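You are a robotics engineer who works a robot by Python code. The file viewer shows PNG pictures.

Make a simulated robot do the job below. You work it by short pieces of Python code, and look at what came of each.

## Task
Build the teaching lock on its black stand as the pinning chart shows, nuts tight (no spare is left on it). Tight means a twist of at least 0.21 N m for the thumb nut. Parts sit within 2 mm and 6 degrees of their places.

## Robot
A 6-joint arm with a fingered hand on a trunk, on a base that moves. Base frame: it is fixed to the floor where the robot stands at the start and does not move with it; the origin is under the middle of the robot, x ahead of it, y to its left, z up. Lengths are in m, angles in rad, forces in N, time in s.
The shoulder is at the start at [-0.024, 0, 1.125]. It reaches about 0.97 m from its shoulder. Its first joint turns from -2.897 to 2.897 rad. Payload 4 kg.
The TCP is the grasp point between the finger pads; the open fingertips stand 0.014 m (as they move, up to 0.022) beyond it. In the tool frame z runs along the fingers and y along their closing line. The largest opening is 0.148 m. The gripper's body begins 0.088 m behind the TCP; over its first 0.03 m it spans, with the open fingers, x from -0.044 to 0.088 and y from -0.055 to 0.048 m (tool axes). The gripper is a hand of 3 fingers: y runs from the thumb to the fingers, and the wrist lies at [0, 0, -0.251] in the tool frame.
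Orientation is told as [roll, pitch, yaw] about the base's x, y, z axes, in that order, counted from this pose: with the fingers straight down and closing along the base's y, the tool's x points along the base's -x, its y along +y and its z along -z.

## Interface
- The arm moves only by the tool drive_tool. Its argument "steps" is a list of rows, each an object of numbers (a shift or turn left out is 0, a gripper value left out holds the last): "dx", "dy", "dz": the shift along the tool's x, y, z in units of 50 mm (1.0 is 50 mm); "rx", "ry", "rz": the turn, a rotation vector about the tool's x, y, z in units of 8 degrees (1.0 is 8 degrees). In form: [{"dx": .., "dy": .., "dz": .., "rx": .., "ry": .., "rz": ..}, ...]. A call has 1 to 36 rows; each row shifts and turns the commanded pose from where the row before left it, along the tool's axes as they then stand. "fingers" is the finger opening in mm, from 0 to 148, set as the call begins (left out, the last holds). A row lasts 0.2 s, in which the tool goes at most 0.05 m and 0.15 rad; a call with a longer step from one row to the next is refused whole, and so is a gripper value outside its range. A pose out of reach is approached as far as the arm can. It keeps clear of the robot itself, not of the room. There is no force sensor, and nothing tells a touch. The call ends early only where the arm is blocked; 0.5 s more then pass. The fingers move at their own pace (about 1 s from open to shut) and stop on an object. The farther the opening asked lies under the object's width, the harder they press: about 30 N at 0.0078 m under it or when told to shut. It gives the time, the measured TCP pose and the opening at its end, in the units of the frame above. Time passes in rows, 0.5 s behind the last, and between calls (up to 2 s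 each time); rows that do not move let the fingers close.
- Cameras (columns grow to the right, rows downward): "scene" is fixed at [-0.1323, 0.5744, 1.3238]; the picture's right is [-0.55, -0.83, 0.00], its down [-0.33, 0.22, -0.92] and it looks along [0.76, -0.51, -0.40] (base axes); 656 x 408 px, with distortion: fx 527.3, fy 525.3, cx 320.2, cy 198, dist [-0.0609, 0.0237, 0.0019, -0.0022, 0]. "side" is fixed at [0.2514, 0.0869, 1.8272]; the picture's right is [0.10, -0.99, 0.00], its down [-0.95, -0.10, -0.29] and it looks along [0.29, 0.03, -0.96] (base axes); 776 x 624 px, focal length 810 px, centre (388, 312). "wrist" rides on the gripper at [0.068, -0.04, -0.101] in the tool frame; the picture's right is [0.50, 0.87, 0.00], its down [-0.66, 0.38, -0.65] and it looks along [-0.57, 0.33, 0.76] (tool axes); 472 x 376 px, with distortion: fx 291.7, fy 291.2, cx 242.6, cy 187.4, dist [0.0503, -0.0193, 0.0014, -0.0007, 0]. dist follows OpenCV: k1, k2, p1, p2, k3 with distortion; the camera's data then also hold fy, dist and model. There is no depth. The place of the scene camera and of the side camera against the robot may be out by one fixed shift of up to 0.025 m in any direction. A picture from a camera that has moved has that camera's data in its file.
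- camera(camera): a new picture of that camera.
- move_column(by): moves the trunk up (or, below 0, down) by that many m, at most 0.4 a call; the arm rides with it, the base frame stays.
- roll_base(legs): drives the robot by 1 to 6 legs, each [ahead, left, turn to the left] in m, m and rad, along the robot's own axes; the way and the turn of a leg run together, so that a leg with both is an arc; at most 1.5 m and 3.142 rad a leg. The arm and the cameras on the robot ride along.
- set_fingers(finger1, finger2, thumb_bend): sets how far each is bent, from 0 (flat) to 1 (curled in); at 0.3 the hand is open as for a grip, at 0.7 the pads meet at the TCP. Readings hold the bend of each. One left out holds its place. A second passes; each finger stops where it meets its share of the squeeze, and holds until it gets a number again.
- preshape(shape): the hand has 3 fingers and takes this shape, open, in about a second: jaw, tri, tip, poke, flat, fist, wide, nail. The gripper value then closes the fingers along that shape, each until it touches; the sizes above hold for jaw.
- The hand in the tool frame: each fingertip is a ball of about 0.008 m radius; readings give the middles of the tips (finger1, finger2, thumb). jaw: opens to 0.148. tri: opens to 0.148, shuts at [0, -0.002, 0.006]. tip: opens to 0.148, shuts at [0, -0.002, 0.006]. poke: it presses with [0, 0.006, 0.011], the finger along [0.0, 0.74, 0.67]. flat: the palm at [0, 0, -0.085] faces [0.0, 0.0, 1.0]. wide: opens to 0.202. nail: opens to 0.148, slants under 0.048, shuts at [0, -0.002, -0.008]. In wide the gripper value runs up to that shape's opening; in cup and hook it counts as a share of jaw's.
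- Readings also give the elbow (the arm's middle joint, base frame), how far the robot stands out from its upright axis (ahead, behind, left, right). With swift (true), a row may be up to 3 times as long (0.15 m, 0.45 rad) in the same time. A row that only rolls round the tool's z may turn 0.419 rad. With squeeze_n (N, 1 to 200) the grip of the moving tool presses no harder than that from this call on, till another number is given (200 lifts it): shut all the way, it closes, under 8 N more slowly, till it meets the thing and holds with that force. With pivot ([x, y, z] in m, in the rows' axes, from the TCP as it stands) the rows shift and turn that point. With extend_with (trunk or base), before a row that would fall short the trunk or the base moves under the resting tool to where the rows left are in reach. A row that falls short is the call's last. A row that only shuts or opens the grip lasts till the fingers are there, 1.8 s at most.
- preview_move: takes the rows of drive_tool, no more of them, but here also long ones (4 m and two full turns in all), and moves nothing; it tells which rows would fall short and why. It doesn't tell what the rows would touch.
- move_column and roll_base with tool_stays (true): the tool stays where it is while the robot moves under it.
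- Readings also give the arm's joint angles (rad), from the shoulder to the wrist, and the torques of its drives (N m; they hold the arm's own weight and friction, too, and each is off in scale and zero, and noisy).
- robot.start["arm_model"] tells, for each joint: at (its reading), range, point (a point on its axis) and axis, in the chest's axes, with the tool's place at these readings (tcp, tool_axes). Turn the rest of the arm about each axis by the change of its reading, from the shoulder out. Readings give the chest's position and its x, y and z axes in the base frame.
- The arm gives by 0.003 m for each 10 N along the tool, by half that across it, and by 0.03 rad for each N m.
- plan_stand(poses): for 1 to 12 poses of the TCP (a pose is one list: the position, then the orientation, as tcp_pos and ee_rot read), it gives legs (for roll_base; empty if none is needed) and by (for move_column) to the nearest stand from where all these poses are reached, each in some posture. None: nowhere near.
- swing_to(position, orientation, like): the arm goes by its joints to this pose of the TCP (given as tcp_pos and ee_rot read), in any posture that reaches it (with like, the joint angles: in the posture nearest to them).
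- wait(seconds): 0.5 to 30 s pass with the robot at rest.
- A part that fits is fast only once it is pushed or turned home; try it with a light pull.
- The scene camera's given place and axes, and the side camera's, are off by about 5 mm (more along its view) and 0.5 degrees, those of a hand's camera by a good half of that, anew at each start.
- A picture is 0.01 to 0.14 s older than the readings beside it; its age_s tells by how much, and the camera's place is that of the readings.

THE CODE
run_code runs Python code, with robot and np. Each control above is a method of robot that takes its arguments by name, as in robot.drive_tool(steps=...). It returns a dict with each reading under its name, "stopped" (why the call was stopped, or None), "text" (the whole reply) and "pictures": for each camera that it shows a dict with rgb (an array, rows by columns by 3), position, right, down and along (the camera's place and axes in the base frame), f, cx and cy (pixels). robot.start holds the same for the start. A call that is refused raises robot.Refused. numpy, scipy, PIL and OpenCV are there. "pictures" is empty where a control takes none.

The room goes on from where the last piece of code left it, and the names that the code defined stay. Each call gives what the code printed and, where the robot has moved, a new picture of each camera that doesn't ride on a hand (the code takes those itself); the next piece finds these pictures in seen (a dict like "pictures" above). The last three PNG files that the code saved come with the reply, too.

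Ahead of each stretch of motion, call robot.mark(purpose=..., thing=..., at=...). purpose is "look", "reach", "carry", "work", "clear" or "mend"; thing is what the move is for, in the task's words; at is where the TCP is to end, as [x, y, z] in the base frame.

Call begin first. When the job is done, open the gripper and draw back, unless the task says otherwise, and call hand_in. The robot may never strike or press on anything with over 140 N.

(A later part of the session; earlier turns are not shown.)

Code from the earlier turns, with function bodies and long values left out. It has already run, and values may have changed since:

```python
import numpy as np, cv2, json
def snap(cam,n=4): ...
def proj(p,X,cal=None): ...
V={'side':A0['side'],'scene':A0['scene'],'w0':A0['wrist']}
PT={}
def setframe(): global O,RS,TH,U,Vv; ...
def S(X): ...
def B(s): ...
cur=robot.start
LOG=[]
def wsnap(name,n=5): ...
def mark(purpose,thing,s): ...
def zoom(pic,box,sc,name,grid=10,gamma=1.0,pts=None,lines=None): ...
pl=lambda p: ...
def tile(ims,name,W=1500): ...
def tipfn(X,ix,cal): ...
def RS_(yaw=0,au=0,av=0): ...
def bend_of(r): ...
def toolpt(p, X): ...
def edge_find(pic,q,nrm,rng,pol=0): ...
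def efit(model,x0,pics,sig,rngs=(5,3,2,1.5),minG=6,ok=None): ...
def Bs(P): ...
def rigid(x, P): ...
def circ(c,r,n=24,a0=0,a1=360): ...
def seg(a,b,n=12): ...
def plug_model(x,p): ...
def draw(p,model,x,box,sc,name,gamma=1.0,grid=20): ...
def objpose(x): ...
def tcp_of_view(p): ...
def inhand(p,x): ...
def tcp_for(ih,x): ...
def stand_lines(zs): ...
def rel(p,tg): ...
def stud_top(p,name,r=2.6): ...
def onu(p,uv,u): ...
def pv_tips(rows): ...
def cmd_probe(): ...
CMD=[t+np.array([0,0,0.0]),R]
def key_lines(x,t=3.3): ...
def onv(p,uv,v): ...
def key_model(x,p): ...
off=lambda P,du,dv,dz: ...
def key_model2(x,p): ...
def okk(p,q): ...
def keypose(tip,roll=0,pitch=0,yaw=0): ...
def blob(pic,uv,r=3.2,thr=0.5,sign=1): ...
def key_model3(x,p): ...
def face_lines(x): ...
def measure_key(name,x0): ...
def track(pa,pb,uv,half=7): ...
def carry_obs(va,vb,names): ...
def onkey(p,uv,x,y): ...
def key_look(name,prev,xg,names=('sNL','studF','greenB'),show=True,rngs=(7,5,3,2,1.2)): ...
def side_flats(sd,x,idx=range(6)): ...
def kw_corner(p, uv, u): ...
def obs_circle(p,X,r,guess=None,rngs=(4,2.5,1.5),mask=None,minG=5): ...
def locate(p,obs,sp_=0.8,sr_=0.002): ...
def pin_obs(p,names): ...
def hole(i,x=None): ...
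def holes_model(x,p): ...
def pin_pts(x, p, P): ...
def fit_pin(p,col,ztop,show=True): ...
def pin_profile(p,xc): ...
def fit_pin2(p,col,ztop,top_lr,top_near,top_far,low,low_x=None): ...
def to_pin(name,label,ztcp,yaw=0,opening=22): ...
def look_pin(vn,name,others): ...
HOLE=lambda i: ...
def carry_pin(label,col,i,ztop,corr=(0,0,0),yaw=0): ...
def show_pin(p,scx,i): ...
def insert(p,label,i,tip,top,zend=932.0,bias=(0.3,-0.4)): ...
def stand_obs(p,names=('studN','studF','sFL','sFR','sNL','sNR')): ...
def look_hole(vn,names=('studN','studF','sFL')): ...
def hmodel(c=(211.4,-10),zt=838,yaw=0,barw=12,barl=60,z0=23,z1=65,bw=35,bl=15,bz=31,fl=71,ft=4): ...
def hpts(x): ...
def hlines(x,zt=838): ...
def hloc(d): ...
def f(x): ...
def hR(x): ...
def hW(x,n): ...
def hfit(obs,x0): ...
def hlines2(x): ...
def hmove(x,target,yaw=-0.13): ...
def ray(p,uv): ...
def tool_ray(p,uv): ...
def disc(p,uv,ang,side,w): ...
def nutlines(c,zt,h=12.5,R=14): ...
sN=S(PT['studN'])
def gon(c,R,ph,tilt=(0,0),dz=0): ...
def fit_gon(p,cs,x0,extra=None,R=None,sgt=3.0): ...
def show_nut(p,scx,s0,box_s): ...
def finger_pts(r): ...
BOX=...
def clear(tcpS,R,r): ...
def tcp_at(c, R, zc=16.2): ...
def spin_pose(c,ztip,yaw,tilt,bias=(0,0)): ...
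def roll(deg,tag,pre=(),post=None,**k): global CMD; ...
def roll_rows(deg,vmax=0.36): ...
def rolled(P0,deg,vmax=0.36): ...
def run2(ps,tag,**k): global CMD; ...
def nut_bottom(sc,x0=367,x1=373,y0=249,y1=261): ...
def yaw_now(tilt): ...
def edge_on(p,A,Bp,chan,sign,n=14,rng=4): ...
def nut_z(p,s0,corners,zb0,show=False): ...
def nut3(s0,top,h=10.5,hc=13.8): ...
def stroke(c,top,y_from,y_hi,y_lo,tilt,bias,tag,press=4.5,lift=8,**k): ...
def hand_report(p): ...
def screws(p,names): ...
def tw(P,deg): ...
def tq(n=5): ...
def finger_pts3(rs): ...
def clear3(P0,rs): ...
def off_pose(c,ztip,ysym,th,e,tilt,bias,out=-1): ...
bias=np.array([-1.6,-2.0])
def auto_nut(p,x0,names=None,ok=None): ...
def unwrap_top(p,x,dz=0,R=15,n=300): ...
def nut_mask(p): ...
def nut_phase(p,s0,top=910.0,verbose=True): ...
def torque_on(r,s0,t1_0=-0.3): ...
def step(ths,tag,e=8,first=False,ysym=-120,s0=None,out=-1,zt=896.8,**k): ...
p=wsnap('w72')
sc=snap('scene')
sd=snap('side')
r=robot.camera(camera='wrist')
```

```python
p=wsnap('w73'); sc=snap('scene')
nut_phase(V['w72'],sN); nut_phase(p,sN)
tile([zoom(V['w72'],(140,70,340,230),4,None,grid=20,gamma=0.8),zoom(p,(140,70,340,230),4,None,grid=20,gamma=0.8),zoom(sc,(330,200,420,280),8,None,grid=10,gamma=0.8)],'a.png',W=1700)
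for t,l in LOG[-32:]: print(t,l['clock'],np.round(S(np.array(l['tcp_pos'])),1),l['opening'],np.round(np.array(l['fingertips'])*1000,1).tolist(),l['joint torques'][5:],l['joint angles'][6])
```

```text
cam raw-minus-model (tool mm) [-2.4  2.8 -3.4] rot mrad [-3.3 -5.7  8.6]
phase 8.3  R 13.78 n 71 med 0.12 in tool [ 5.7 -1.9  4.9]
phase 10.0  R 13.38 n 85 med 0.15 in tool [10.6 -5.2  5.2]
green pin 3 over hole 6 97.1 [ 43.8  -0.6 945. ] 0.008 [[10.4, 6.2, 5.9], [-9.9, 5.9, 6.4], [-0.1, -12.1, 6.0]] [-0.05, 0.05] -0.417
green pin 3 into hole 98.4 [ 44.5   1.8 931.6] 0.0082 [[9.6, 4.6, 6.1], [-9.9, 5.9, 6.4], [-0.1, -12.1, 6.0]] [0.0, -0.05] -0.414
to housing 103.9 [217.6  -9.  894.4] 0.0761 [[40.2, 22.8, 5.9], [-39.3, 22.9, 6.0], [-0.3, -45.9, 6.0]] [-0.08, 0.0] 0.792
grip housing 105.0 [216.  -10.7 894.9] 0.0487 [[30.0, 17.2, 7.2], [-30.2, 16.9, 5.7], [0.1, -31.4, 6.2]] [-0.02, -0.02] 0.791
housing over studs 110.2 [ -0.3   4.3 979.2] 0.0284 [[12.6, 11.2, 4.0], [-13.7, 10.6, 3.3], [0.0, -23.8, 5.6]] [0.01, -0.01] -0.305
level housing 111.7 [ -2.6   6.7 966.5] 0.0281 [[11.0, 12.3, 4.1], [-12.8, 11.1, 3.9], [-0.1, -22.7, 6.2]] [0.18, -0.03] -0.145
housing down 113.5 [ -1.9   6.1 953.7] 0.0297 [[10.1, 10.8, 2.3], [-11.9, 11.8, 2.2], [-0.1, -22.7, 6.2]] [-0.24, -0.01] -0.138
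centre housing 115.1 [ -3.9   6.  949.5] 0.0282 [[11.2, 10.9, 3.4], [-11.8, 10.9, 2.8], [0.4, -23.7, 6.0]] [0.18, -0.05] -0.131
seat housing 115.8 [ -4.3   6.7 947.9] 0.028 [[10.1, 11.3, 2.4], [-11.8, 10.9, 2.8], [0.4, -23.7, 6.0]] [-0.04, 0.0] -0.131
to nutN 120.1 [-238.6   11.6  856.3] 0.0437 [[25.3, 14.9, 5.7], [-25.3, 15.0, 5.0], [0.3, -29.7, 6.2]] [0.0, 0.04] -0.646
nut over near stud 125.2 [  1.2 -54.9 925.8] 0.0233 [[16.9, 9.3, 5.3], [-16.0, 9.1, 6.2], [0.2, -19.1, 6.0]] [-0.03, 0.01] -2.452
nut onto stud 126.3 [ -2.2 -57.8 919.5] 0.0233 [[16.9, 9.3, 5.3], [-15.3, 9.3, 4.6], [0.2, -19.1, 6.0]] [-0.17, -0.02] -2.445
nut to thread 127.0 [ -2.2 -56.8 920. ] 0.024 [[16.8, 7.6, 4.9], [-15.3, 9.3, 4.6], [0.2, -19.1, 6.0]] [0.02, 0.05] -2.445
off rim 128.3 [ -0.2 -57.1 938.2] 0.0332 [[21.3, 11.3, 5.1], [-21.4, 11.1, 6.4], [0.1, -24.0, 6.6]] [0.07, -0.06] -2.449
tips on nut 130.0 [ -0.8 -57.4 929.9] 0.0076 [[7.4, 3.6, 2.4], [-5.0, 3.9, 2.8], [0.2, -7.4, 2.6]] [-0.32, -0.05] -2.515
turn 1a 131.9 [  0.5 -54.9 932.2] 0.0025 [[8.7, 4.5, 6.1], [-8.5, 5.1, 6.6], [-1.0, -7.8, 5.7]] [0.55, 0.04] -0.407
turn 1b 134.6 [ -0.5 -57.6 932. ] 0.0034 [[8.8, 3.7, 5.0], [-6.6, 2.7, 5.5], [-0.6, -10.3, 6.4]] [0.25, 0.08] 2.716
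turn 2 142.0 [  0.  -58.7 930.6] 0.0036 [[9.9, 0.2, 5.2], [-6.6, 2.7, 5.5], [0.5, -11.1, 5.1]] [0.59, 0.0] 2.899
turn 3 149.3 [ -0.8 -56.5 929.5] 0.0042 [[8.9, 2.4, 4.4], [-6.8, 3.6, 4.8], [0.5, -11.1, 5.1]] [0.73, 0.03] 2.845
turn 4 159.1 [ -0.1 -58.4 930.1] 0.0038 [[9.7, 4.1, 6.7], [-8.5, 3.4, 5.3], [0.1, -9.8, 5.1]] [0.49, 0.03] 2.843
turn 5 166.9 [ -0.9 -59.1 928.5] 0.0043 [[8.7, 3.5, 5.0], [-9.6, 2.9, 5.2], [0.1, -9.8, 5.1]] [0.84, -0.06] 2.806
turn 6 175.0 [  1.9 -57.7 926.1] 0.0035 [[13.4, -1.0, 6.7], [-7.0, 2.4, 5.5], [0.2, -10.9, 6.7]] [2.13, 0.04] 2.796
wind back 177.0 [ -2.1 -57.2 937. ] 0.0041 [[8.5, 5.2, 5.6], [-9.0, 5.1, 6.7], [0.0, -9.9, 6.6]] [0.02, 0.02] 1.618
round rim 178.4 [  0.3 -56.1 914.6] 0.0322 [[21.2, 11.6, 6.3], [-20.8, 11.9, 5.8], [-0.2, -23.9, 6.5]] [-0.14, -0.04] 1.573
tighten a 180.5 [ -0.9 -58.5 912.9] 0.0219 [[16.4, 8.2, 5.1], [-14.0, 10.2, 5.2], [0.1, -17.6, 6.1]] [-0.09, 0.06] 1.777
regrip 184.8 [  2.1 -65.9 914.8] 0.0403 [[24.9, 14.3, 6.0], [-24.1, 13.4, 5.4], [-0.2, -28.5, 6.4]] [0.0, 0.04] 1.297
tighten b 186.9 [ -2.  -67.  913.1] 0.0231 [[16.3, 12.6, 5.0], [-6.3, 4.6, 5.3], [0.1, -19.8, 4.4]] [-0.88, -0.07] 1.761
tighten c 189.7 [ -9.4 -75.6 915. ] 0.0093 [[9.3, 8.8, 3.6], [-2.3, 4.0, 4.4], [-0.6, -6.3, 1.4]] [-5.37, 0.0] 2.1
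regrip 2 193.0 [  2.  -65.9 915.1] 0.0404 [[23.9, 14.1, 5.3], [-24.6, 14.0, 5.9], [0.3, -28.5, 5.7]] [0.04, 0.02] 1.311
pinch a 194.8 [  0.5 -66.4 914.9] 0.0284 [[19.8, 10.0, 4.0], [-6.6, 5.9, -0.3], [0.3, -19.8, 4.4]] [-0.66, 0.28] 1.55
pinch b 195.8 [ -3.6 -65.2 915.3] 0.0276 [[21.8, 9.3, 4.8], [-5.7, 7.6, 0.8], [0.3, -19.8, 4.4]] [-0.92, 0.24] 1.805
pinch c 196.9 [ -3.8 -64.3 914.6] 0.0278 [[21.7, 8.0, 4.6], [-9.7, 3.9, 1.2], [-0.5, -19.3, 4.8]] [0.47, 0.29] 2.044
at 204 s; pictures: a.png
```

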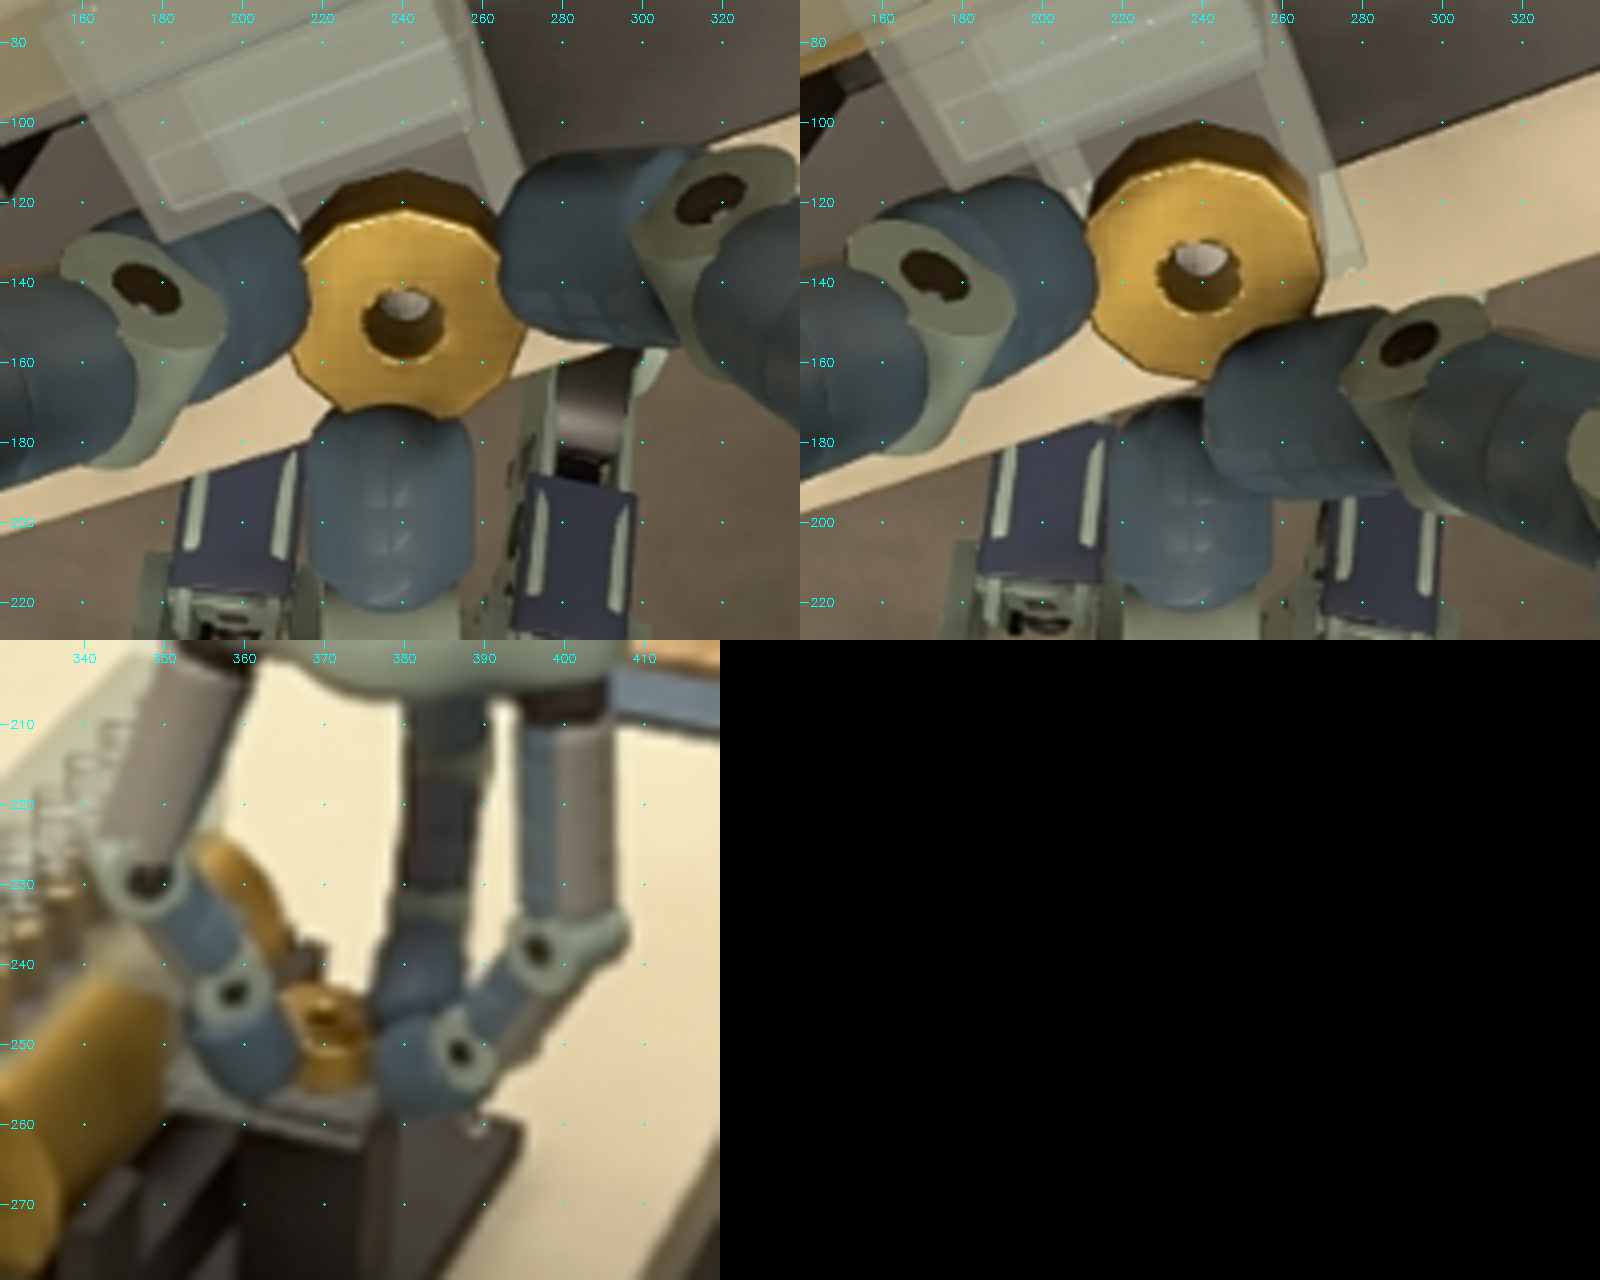

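```python
for e in (0,2,3,4,5):
    for th in (14,11,8,0,-8,-14):
        P=off_pose(sN,896.8,-120,th,e,3,(0,0),-1)
        nutc=(B((sN[0],sN[1],904))-P[0])@P[1]*1000
        # tip radii that touch the nut
        rs=[]
        for d in (np.array([0.866,0.5]),np.array([-0.866,0.5]),np.array([0,-1.0])):
            b=d@nutc[:2]; rs.append(b+np.sqrt(b*b-nutc[:2]@nutc[:2]+19.2**2))
        print(e,th,np.round(nutc,1),np.round(rs,1),'grip',clear3(P,rs)['bridge'],'open33',clear3(P,(24.3,)*3)['bridge'],'open36',clear3(P,(26,)*3)['bridge'],clear3(P,(26,)*3)['flange'])
```

```text
0 14 [ 0.4 -0.1 11. ] [19.5 18.8 19.3] grip (-3.3, 'f1dist') open33 (-3.0, 'f1dist') open36 (-2.9, 'f1dist') (2.9, 'f1dist')
0 11 [ 0.4 -0.1 11. ] [19.4 18.8 19.3] grip (-1.8, 'f1dist') open33 (-1.6, 'f1dist') open36 (-1.5, 'f1dist') (3.1, 'f1dist')
0 8 [ 0.3 -0.1 11. ] [19.4 18.8 19.3] grip (-0.4, 'f1dist') open33 (-0.2, 'f1dist') open36 (-0.1, 'f1dist') (3.4, 'f1dist')
0 0 [ 0.3 -0.2 11. ] [19.4 18.8 19.4] grip (3.3, 'f1dist') open33 (3.5, 'f1dist') open36 (3.5, 'f1dist') (4.2, 'f1dist')
0 -8 [ 0.3 -0.2 11. ] [19.3 18.8 19.4] grip (-0.1, 'thdist') open33 (0.1, 'thdist') open36 (0.2, 'thdist') (3.6, 'thdist')
0 -14 [ 0.3 -0.3 11. ] [19.3 18.8 19.5] grip (-2.9, 'thdist') open33 (-2.7, 'thdist') open36 (-2.6, 'thdist') (3.0, 'thdist')
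2 14 [ 2.1 -1.1 11.1] [20.4 16.8 20.2] grip (-1.5, 'f1dist') open33 (-1.4, 'f1dist') open36 (-1.3, 'f1dist') (3.0, 'f1dist')
2 11 [ 2.1 -1.1 11.1] [20.3 16.8 20.2] grip (-0.1, 'f1dist') open33 (0.1, 'f1dist') open36 (0.1, 'f1dist') (3.2, 'f1dist')
2 8 [ 2.1 -1.1 11.1] [20.3 16.8 20.2] grip (1.3, 'f1dist') open33 (1.5, 'f1dist') open36 (1.5, 'f1dist') (3.5, 'f1dist')
2 0 [ 2.1 -1.2 11.1] [20.3 16.8 20.3] grip (5.0, 'f1dist') open33 (5.1, 'f1dist') open36 (5.2, 'f1dist') (4.2, 'f1dist')
2 -8 [ 2.  -1.2 11.1] [20.2 16.8 20.3] grip (1.6, 'thdist') open33 (1.8, 'thdist') open36 (1.9, 'thdist') (3.7, 'thdist')
2 -14 [ 2.  -1.3 11.1] [20.2 16.8 20.4] grip (-1.2, 'thdist') open33 (-1.1, 'thdist') open36 (-1.0, 'thdist') (3.2, 'thdist')
3 14 [ 3.  -1.6 11.2] [20.7 15.8 20.6] grip (-0.7, 'f1dist') open33 (-0.5, 'f1dist') open36 (-0.4, 'f1dist') (3.1, 'f1dist')
3 11 [ 3.  -1.6 11.2] [20.7 15.8 20.6] grip (0.8, 'f1dist') open33 (0.9, 'f1dist') open36 (1.0, 'f1dist') (3.3, 'f1dist')
3 8 [ 2.9 -1.6 11.2] [20.7 15.8 20.6] grip (2.2, 'f1dist') open33 (2.3, 'f1dist') open36 (2.4, 'f1dist') (3.5, 'f1dist')
3 0 [ 2.9 -1.7 11.2] [20.7 15.8 20.7] grip (5.9, 'f1dist') open33 (6.0, 'f1dist') open36 (6.1, 'f1dist') (4.2, 'f1dist')
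3 -8 [ 2.9 -1.7 11.2] [20.6 15.8 20.7] grip (2.5, 'thdist') open33 (2.6, 'thdist') open36 (2.7, 'thdist') (3.7, 'thdist')
3 -14 [ 2.9 -1.8 11.2] [20.6 15.8 20.7] grip (-0.3, 'thdist') open33 (-0.2, 'thdist') open36 (-0.1, 'thdist') (3.2, 'thdist')
4 14 [ 3.8 -2.1 11.2] [21.1 14.8 20.9] grip (0.2, 'f1dist') open33 (0.3, 'f1dist') open36 (0.4, 'f1dist') (3.2, 'f1dist')
4 11 [ 3.8 -2.1 11.2] [21.1 14.8 20.9] grip (1.6, 'f1dist') open33 (1.8, 'f1dist') open36 (1.8, 'f1dist') (3.4, 'f1dist')
4 8 [ 3.8 -2.1 11.2] [21.1 14.8 21. ] grip (3.0, 'f1dist') open33 (3.2, 'f1dist') open36 (3.3, 'f1dist') (3.6, 'f1dist')
4 0 [ 3.8 -2.2 11.2] [21.  14.8 21. ] grip (6.7, 'f1dist') open33 (6.9, 'f1dist') open36 (6.9, 'f1dist') (4.2, 'f1dist')
4 -8 [ 3.8 -2.2 11.2] [21.  14.8 21.1] grip (3.3, 'thdist') open33 (3.5, 'thdist') open36 (3.5, 'thdist') (3.8, 'thdist')
4 -14 [ 3.7 -2.3 11.2] [20.9 14.8 21.1] grip (0.6, 'thdist') open33 (0.6, 'thdist') open36 (0.7, 'thdist') (3.3, 'thdist')
5 14 [ 4.7 -2.6 11.3] [21.4 13.8 21.2] grip (1.1, 'f1dist') open33 (1.2, 'f1dist') open36 (1.2, 'f1dist') (3.2, 'f1dist')
5 11 [ 4.7 -2.6 11.3] [21.4 13.8 21.2] grip (2.5, 'f1dist') open33 (2.6, 'f1dist') open36 (2.7, 'f1dist') (3.4, 'f1dist')
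5 8 [ 4.7 -2.6 11.3] [21.4 13.8 21.3] grip (3.9, 'f1dist') open33 (4.0, 'f1dist') open36 (4.1, 'f1dist') (3.7, 'f1dist')
5 0 [ 4.7 -2.7 11.3] [21.3 13.8 21.3] grip (7.6, 'f1dist') open33 (7.7, 'f1dist') open36 (7.7, 'f1dist') (4.2, 'f1dist')
5 -8 [ 4.6 -2.7 11.3] [21.3 13.8 21.4] grip (4.2, 'thdist') open33 (4.3, 'thdist') open36 (4.4, 'thdist') (3.9, 'thdist')
5 -14 [ 4.6 -2.8 11.3] [21.2 13.8 21.4] grip (1.5, 'thdist') open33 (1.5, 'thdist') open36 (1.5, 'thdist') (3.4, 'thdist')
at 204 s; pictures: none, as the robot has not moved
```

```python
Pa=off_pose(sN,896.8,-120,11,3,3,bias,-1)
mark('work','near thumb nut',S(off_pose(sN,896.8,-120,-13,3,3,bias,-1)[0]))
ps=[(CMD[0].copy(),CMD[1].copy())]+[off_pose(sN,896.8,-120,th,e,3,bias,-1) for th,e in ((-16,7),(-5,5),(6,3.5),(11,3))]
r=run2(ps,'regrip 3',fingers=36.0,squeeze_n=30)
p=wsnap('w74'); nut_phase(p,sN)
print((B((sN[0],sN[1],910))-Pa[0])@Pa[1]*1000)
show_nut(p,snap('scene'),sN,(340,205,400,270))
```

```text
Traceback (most recent call last):
  File "code154", line 4, in <module>
    r=run2(ps,'regrip 3',fingers=36.0,squeeze_n=30)
  File "code118", line 14, in run2
    r=robot.drive_tool(steps=rows,**k); CMD=[ps[-1][0].copy(),ps[-1][1].copy()]; rep(r,tag)
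Refused: row 3 steps farther than a row can; nothing moved
at 204 s; pictures: scene, side
```

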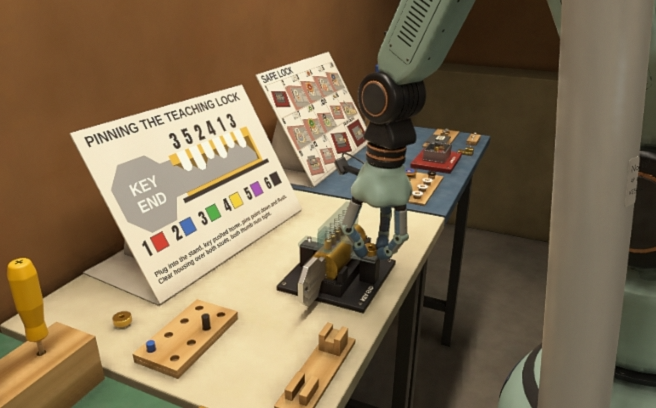

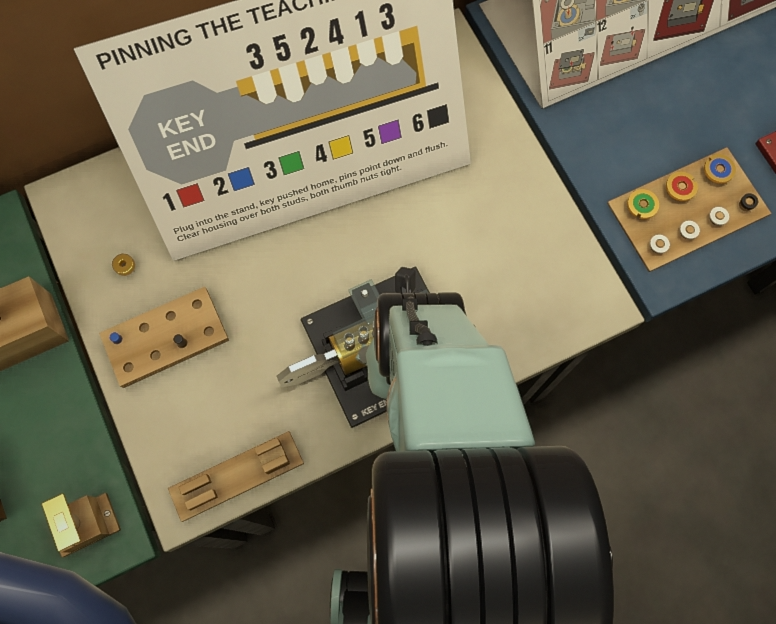

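```python
ps=[(CMD[0].copy(),CMD[1].copy())]+[off_pose(sN,896.8,-120,th,e,3,bias,-1) for th,e in ((-17,7.2),(-9,6),(-1,4.8),(7,3.6),(11,3))]
r=run2(ps,'regrip 3',fingers=36.0,squeeze_n=30)
p=wsnap('w74'); nut_phase(p,sN)
print((B((sN[0],sN[1],910))-Pa[0])@Pa[1]*1000)
show_nut(p,snap('scene'),sN,(340,205,400,270))
```

```text
regrip 3 t 206.3 stop None tcp [0.4589 0.076  0.9158] S [ -1.  -60.6 915.8] rpy [  -0.86    3.21 -167.25] open 0.0346 jaw bend [0.6, 0.6, 0.61]
   tips [[22.1, 13.0, 6.0], [-23.1, 12.6, 5.4], [0.4, -26.1, 6.4]] q [-0.14, 0.255, 0.0, 2.295, 0.003, 0.408, 1.484] tau [0.13, -12.66, 0.07, -4.31, 0.08, -0.15, -0.07]
   rows 6 meas-cmd S mm [0.2 0.8 0.8] mrad [ 5.5 -4.   4.8]
cam raw-minus-model (tool mm) [-0.3  0.5  0.1] rot mrad [-1.6 -2.  -0.4]
phase 10.1  R 13.95 n 120 med 0.22 in tool [2.2 0.7 5.9]
[ 5.6568 -0.861   5.2769]
at 206 s; pictures: scene, side, a.png
```

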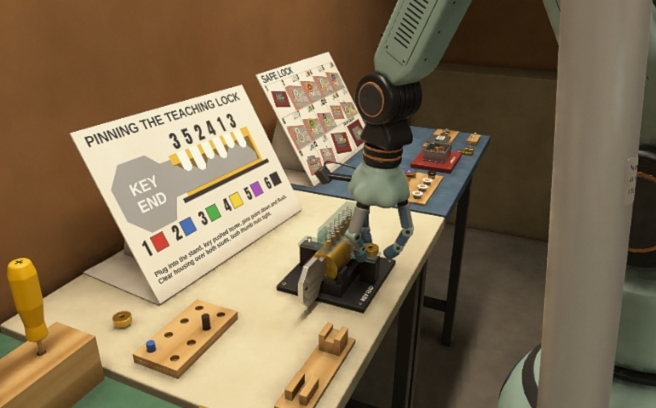

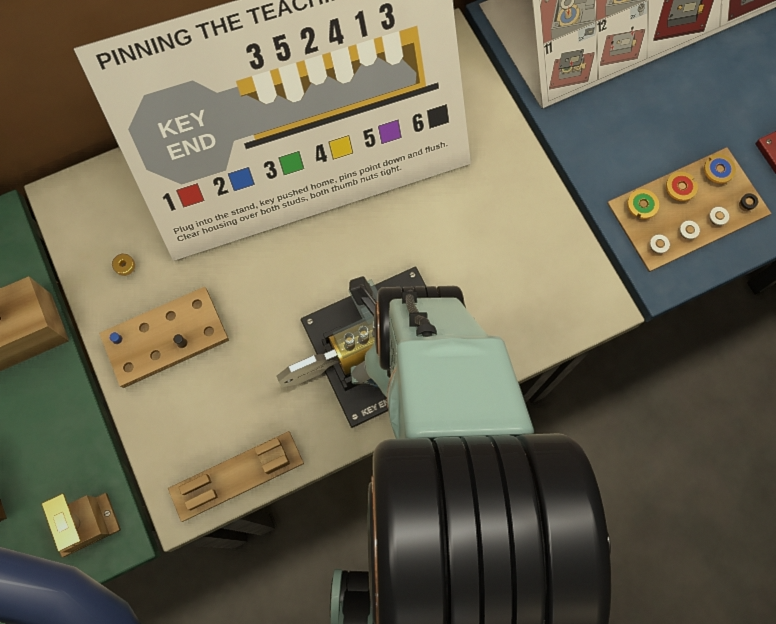

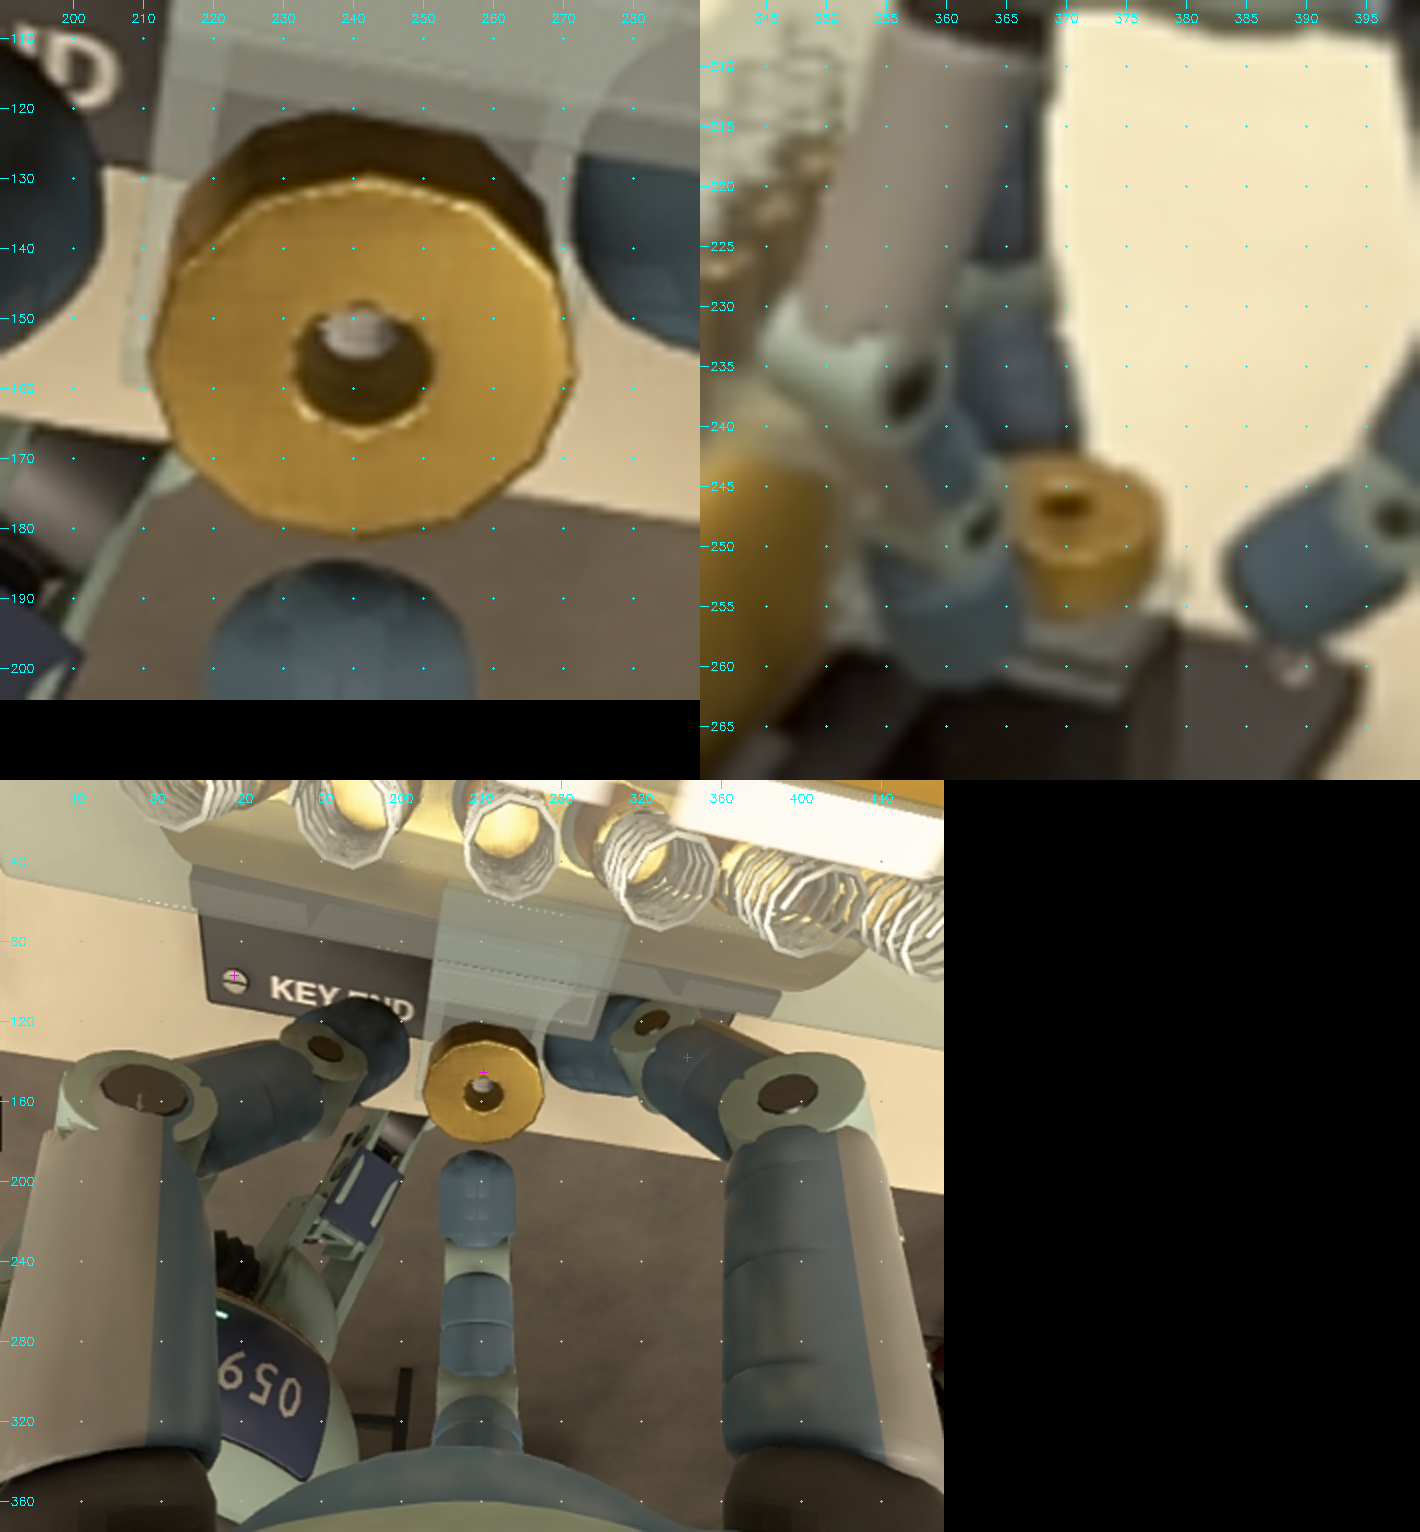

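```python
r,M,p=step((8,4,0,-4,-7),'firm a',e=3,first=True,fingers=17.0,squeeze_n=30)
V['w75']=p
show_nut(p,snap('scene'),sN,(340,205,400,270))
```

```text
firm a t 208.2 stop None tcp [0.4568 0.0757 0.9141] S [ -1.9 -62.6 914.1] rpy [ -2.06   2.58 174.75] open 0.0264 jaw bend [0.64, 0.69, 0.63]
   tips [[19.5, 8.0, 5.2], [-10.2, 9.6, 2.7], [0.2, -18.0, 4.8]] q [-0.138, 0.257, 0.0, 2.297, 0.014, 0.407, 1.784] tau [0.16, -13.95, 0.04, -5.7, -0.04, -0.54, 0.19]
   rows 6 meas-cmd S mm [ 0.3 -1.1 -0.9] mrad [5.2 1.7 5.3]
   F [-2.  -1.3] tau7 0.19 about the nut 0.18
cam raw-minus-model (tool mm) [ 0.4 -2.2  0.8] rot mrad [0.5 0.9 0.4]
phase 6.2  R 13.81 n 75 med 0.32 in tool [ 3.  -0.5  4.3]
at 208 s; pictures: scene, side, a.png
```

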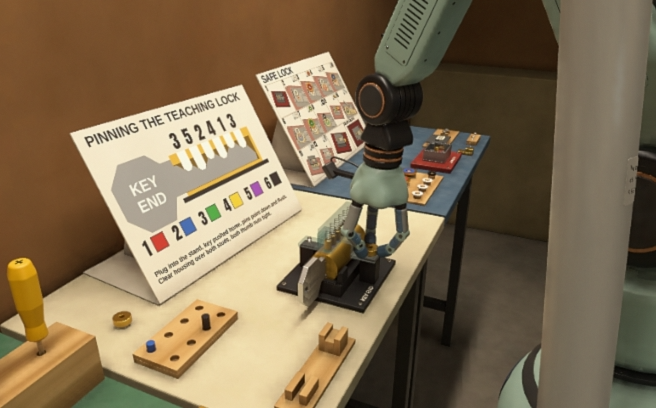

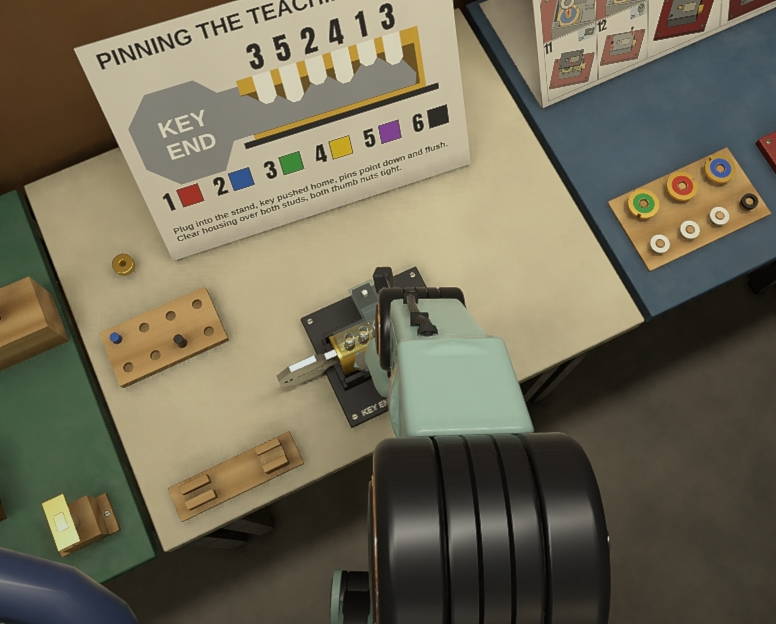

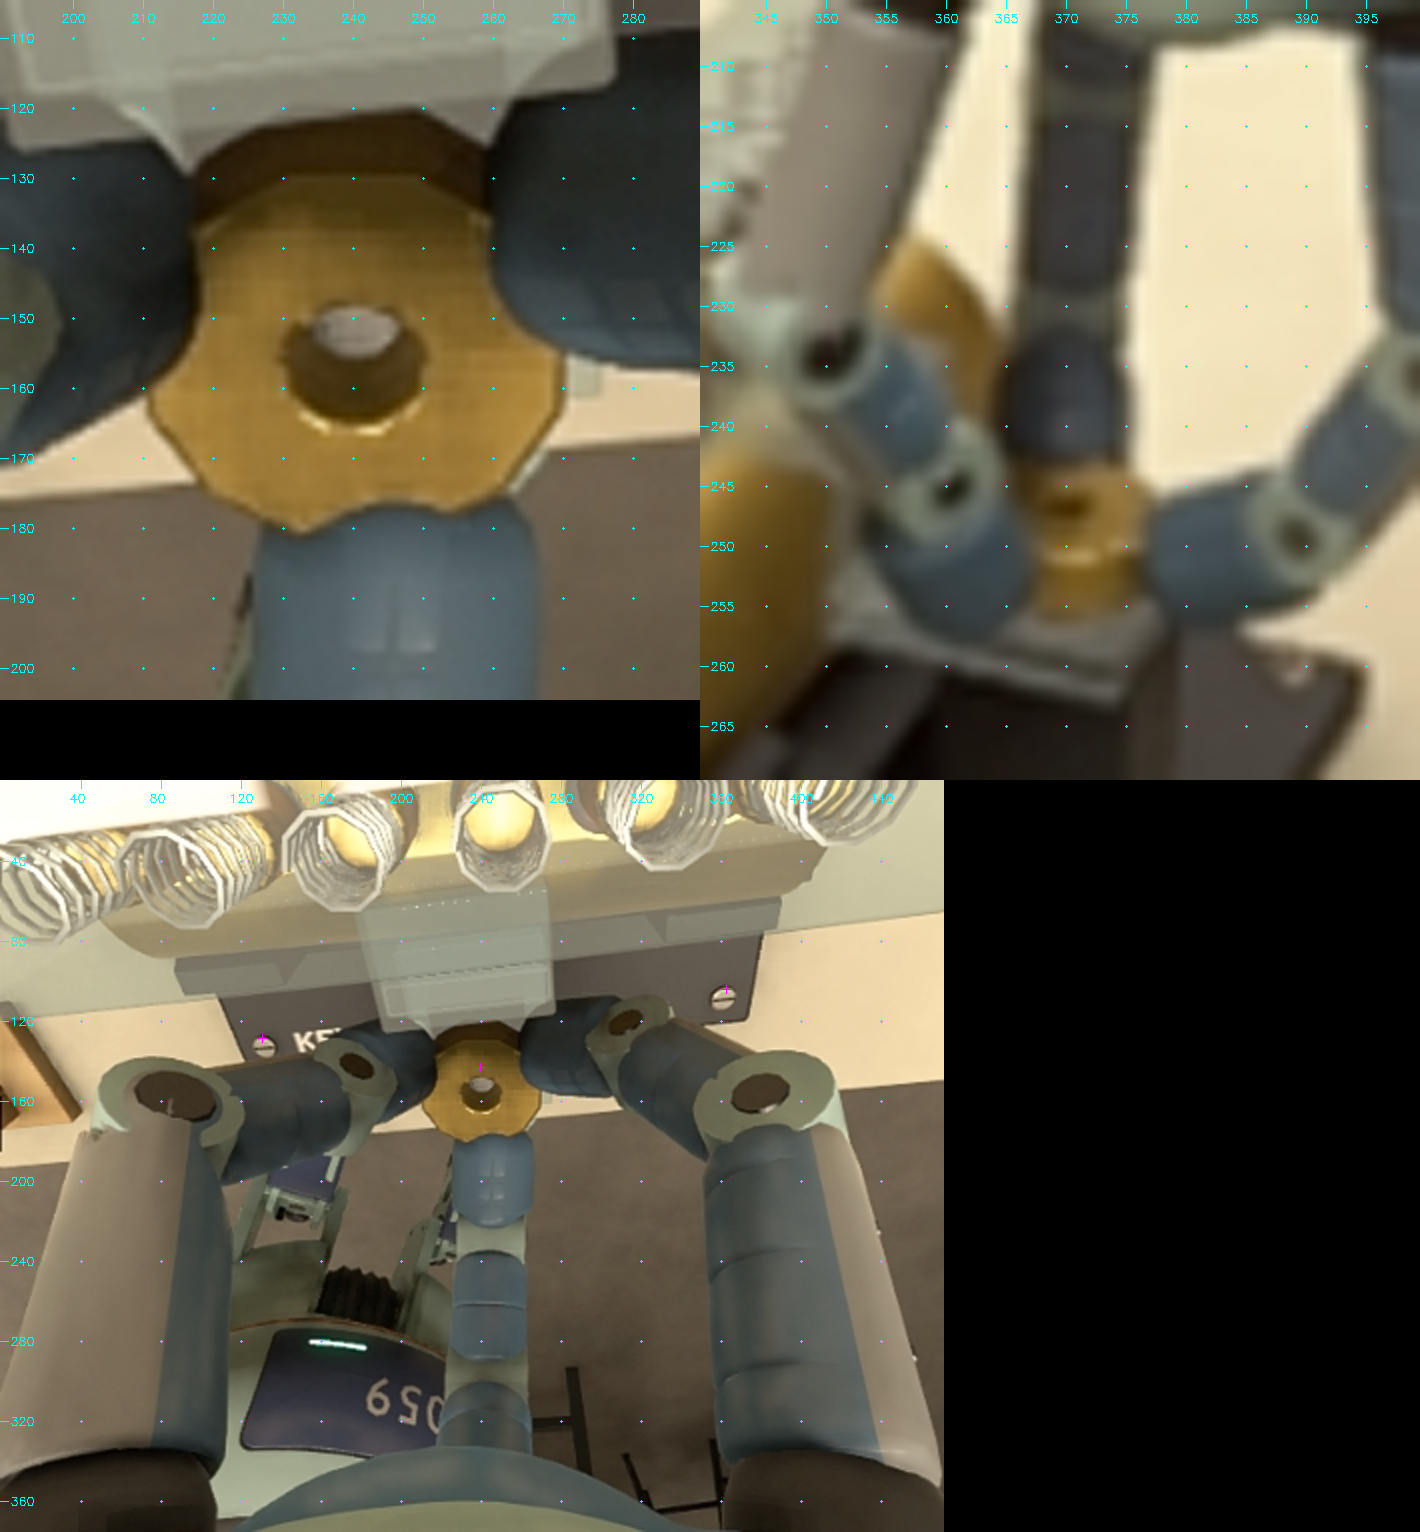

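```python
r,M,p=step((-11,-15),'firm b',e=4,fingers=14.0,squeeze_n=30)
V['w76']=p
show_nut(p,snap('scene'),sN,(340,205,400,270))
```

```text
firm b t 209.7 stop None tcp [0.4577 0.0771 0.9144] S [ -2.6 -61.1 914.4] rpy [ -2.18   2.18 167.3 ] open 0.026 jaw bend [0.64, 0.71, 0.63]
   tips [[17.8, 10.7, 5.5], [-13.5, -4.1, 1.6], [0.0, -18.2, 3.5]] q [-0.141, 0.255, 0.0, 2.297, 0.012, 0.408, 1.92] tau [1.27, -14.28, -0.08, -3.77, -0.12, 0.53, 0.39]
   rows 2 meas-cmd S mm [ 0.3  1.3 -0.6] mrad [ 1.4 -0.  14.8]
   F [-1.7  3.6] tau7 0.39 about the nut 0.37
cam raw-minus-model (tool mm) [-0.9  1.  -0.5] rot mrad [ 2.9 -1.8  0.1]
phase 6.2  R 13.79 n 72 med 0.19 in tool [ 3.6 -0.2  4.6]
at 210 s; pictures: scene, side, a.png
```

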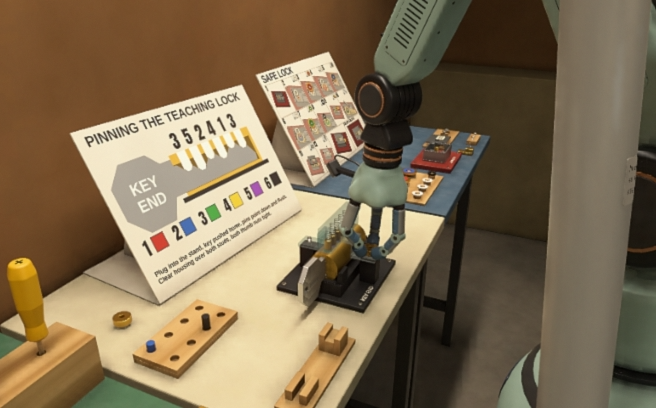

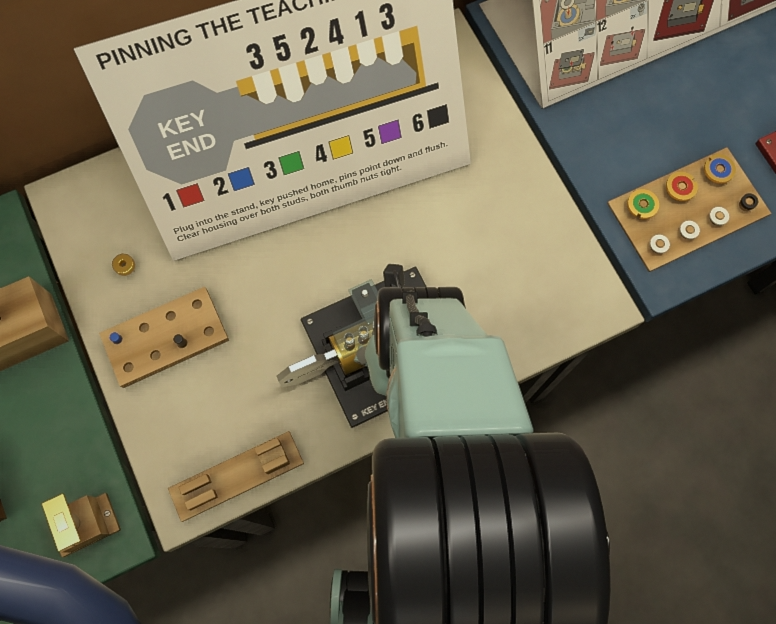

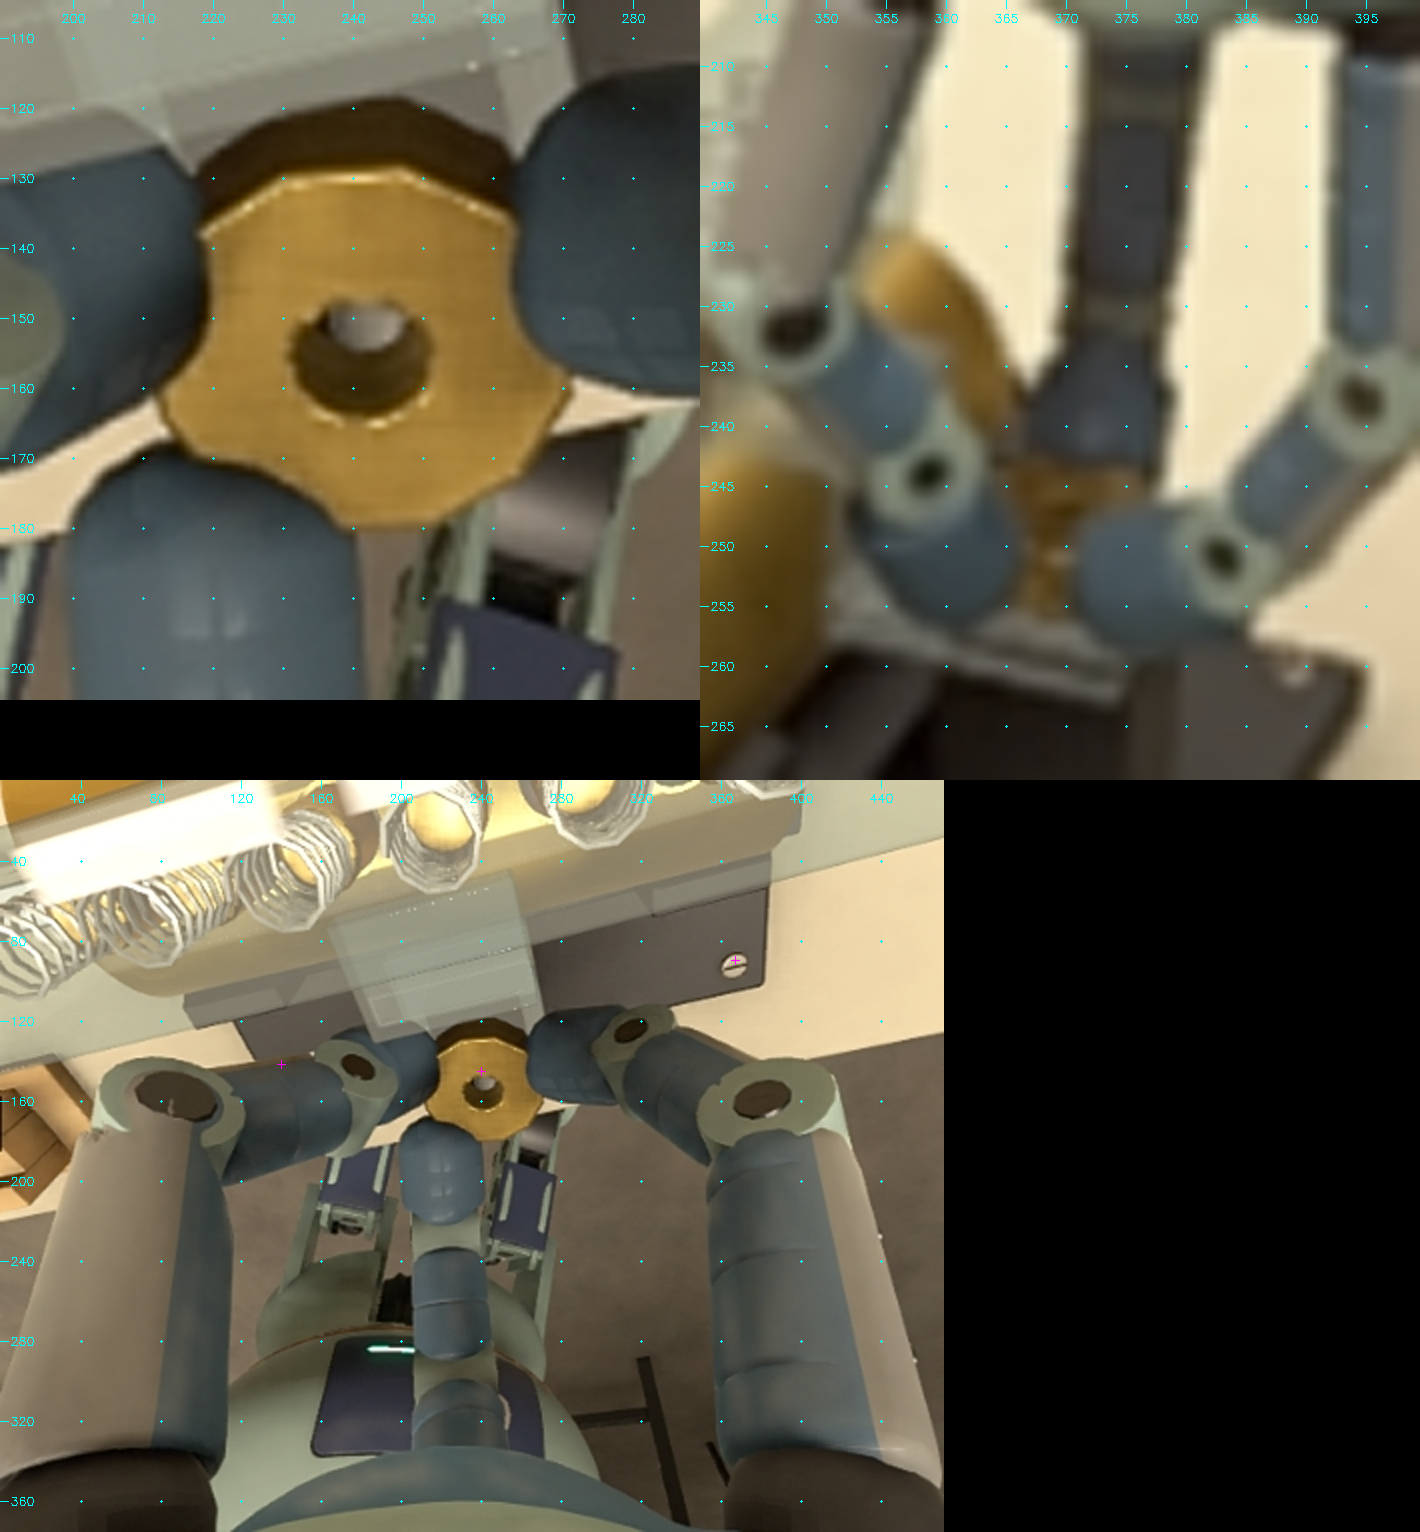

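```python
p=wsnap('w77')
c,r_,e_,k_=obs_circle(p,PT['sNR'],3.4,None,rngs=(4,3,2,1.2))
ph,tp=nut_phase(p,sN)
Xn=p['tcp']+p['Rt']@tp/1000; uvn=proj(p,Xn)[0]
PT['nutNtop']=B((sN[0],sN[1],910.0))
locate(p,{'sNR':c,'nutNtop':uvn},sp_=1.5,sr_=0.003)
t,R=tcp_of_view(p)
print(clear3((t,R),(20.7,14,18.2)))
P,rad,nm=finger_pts3((20.7,14,18.2)); X=P@(RS.T@R).T+S(t); n=len(P)//3
print(np.round(X[2*n:2*n+9:2],1))
br=[np.array([[s*15.75,-33.5,z] for z in (895.2,920.9)]) for s in(-1,1)]+[np.array([[-15.75,-33.5,z],[15.75,-33.5,z]]) for z in (895.2,920.9)]
tile([zoom(p,(160,90,290,190),8,None,gamma=0.6),zoom(p,(160,90,290,190),5,None,gamma=0.6,lines=br)],'a.png',W=1800)
```

```text
cam raw-minus-model (tool mm) [-0.9  1.  -0.5] rot mrad [ 2.9 -1.8  0.1]
phase 6.6  R 13.79 n 72 med 0.22 in tool [ 3.6 -0.2  4.6]
locate res 0.5 true tcp [ -2.75 -59.25 913.48] true-cmd [ 0.12  3.12 -1.5 ] rot [-6.6 -9.7  8.7]
{'bridge': (0.6, 'thdist'), 'bar': (3.4, 'thkn'), 'flange': (-0.0, 'f2dist')}
[[-15.6 -46.  903.8]
 [-17.7 -44.3 910. ]
 [-19.9 -42.6 916.2]
 [-22.  -40.8 922.5]
 [-24.1 -39.1 928.7]]
at 210 s; pictures: a.png
```

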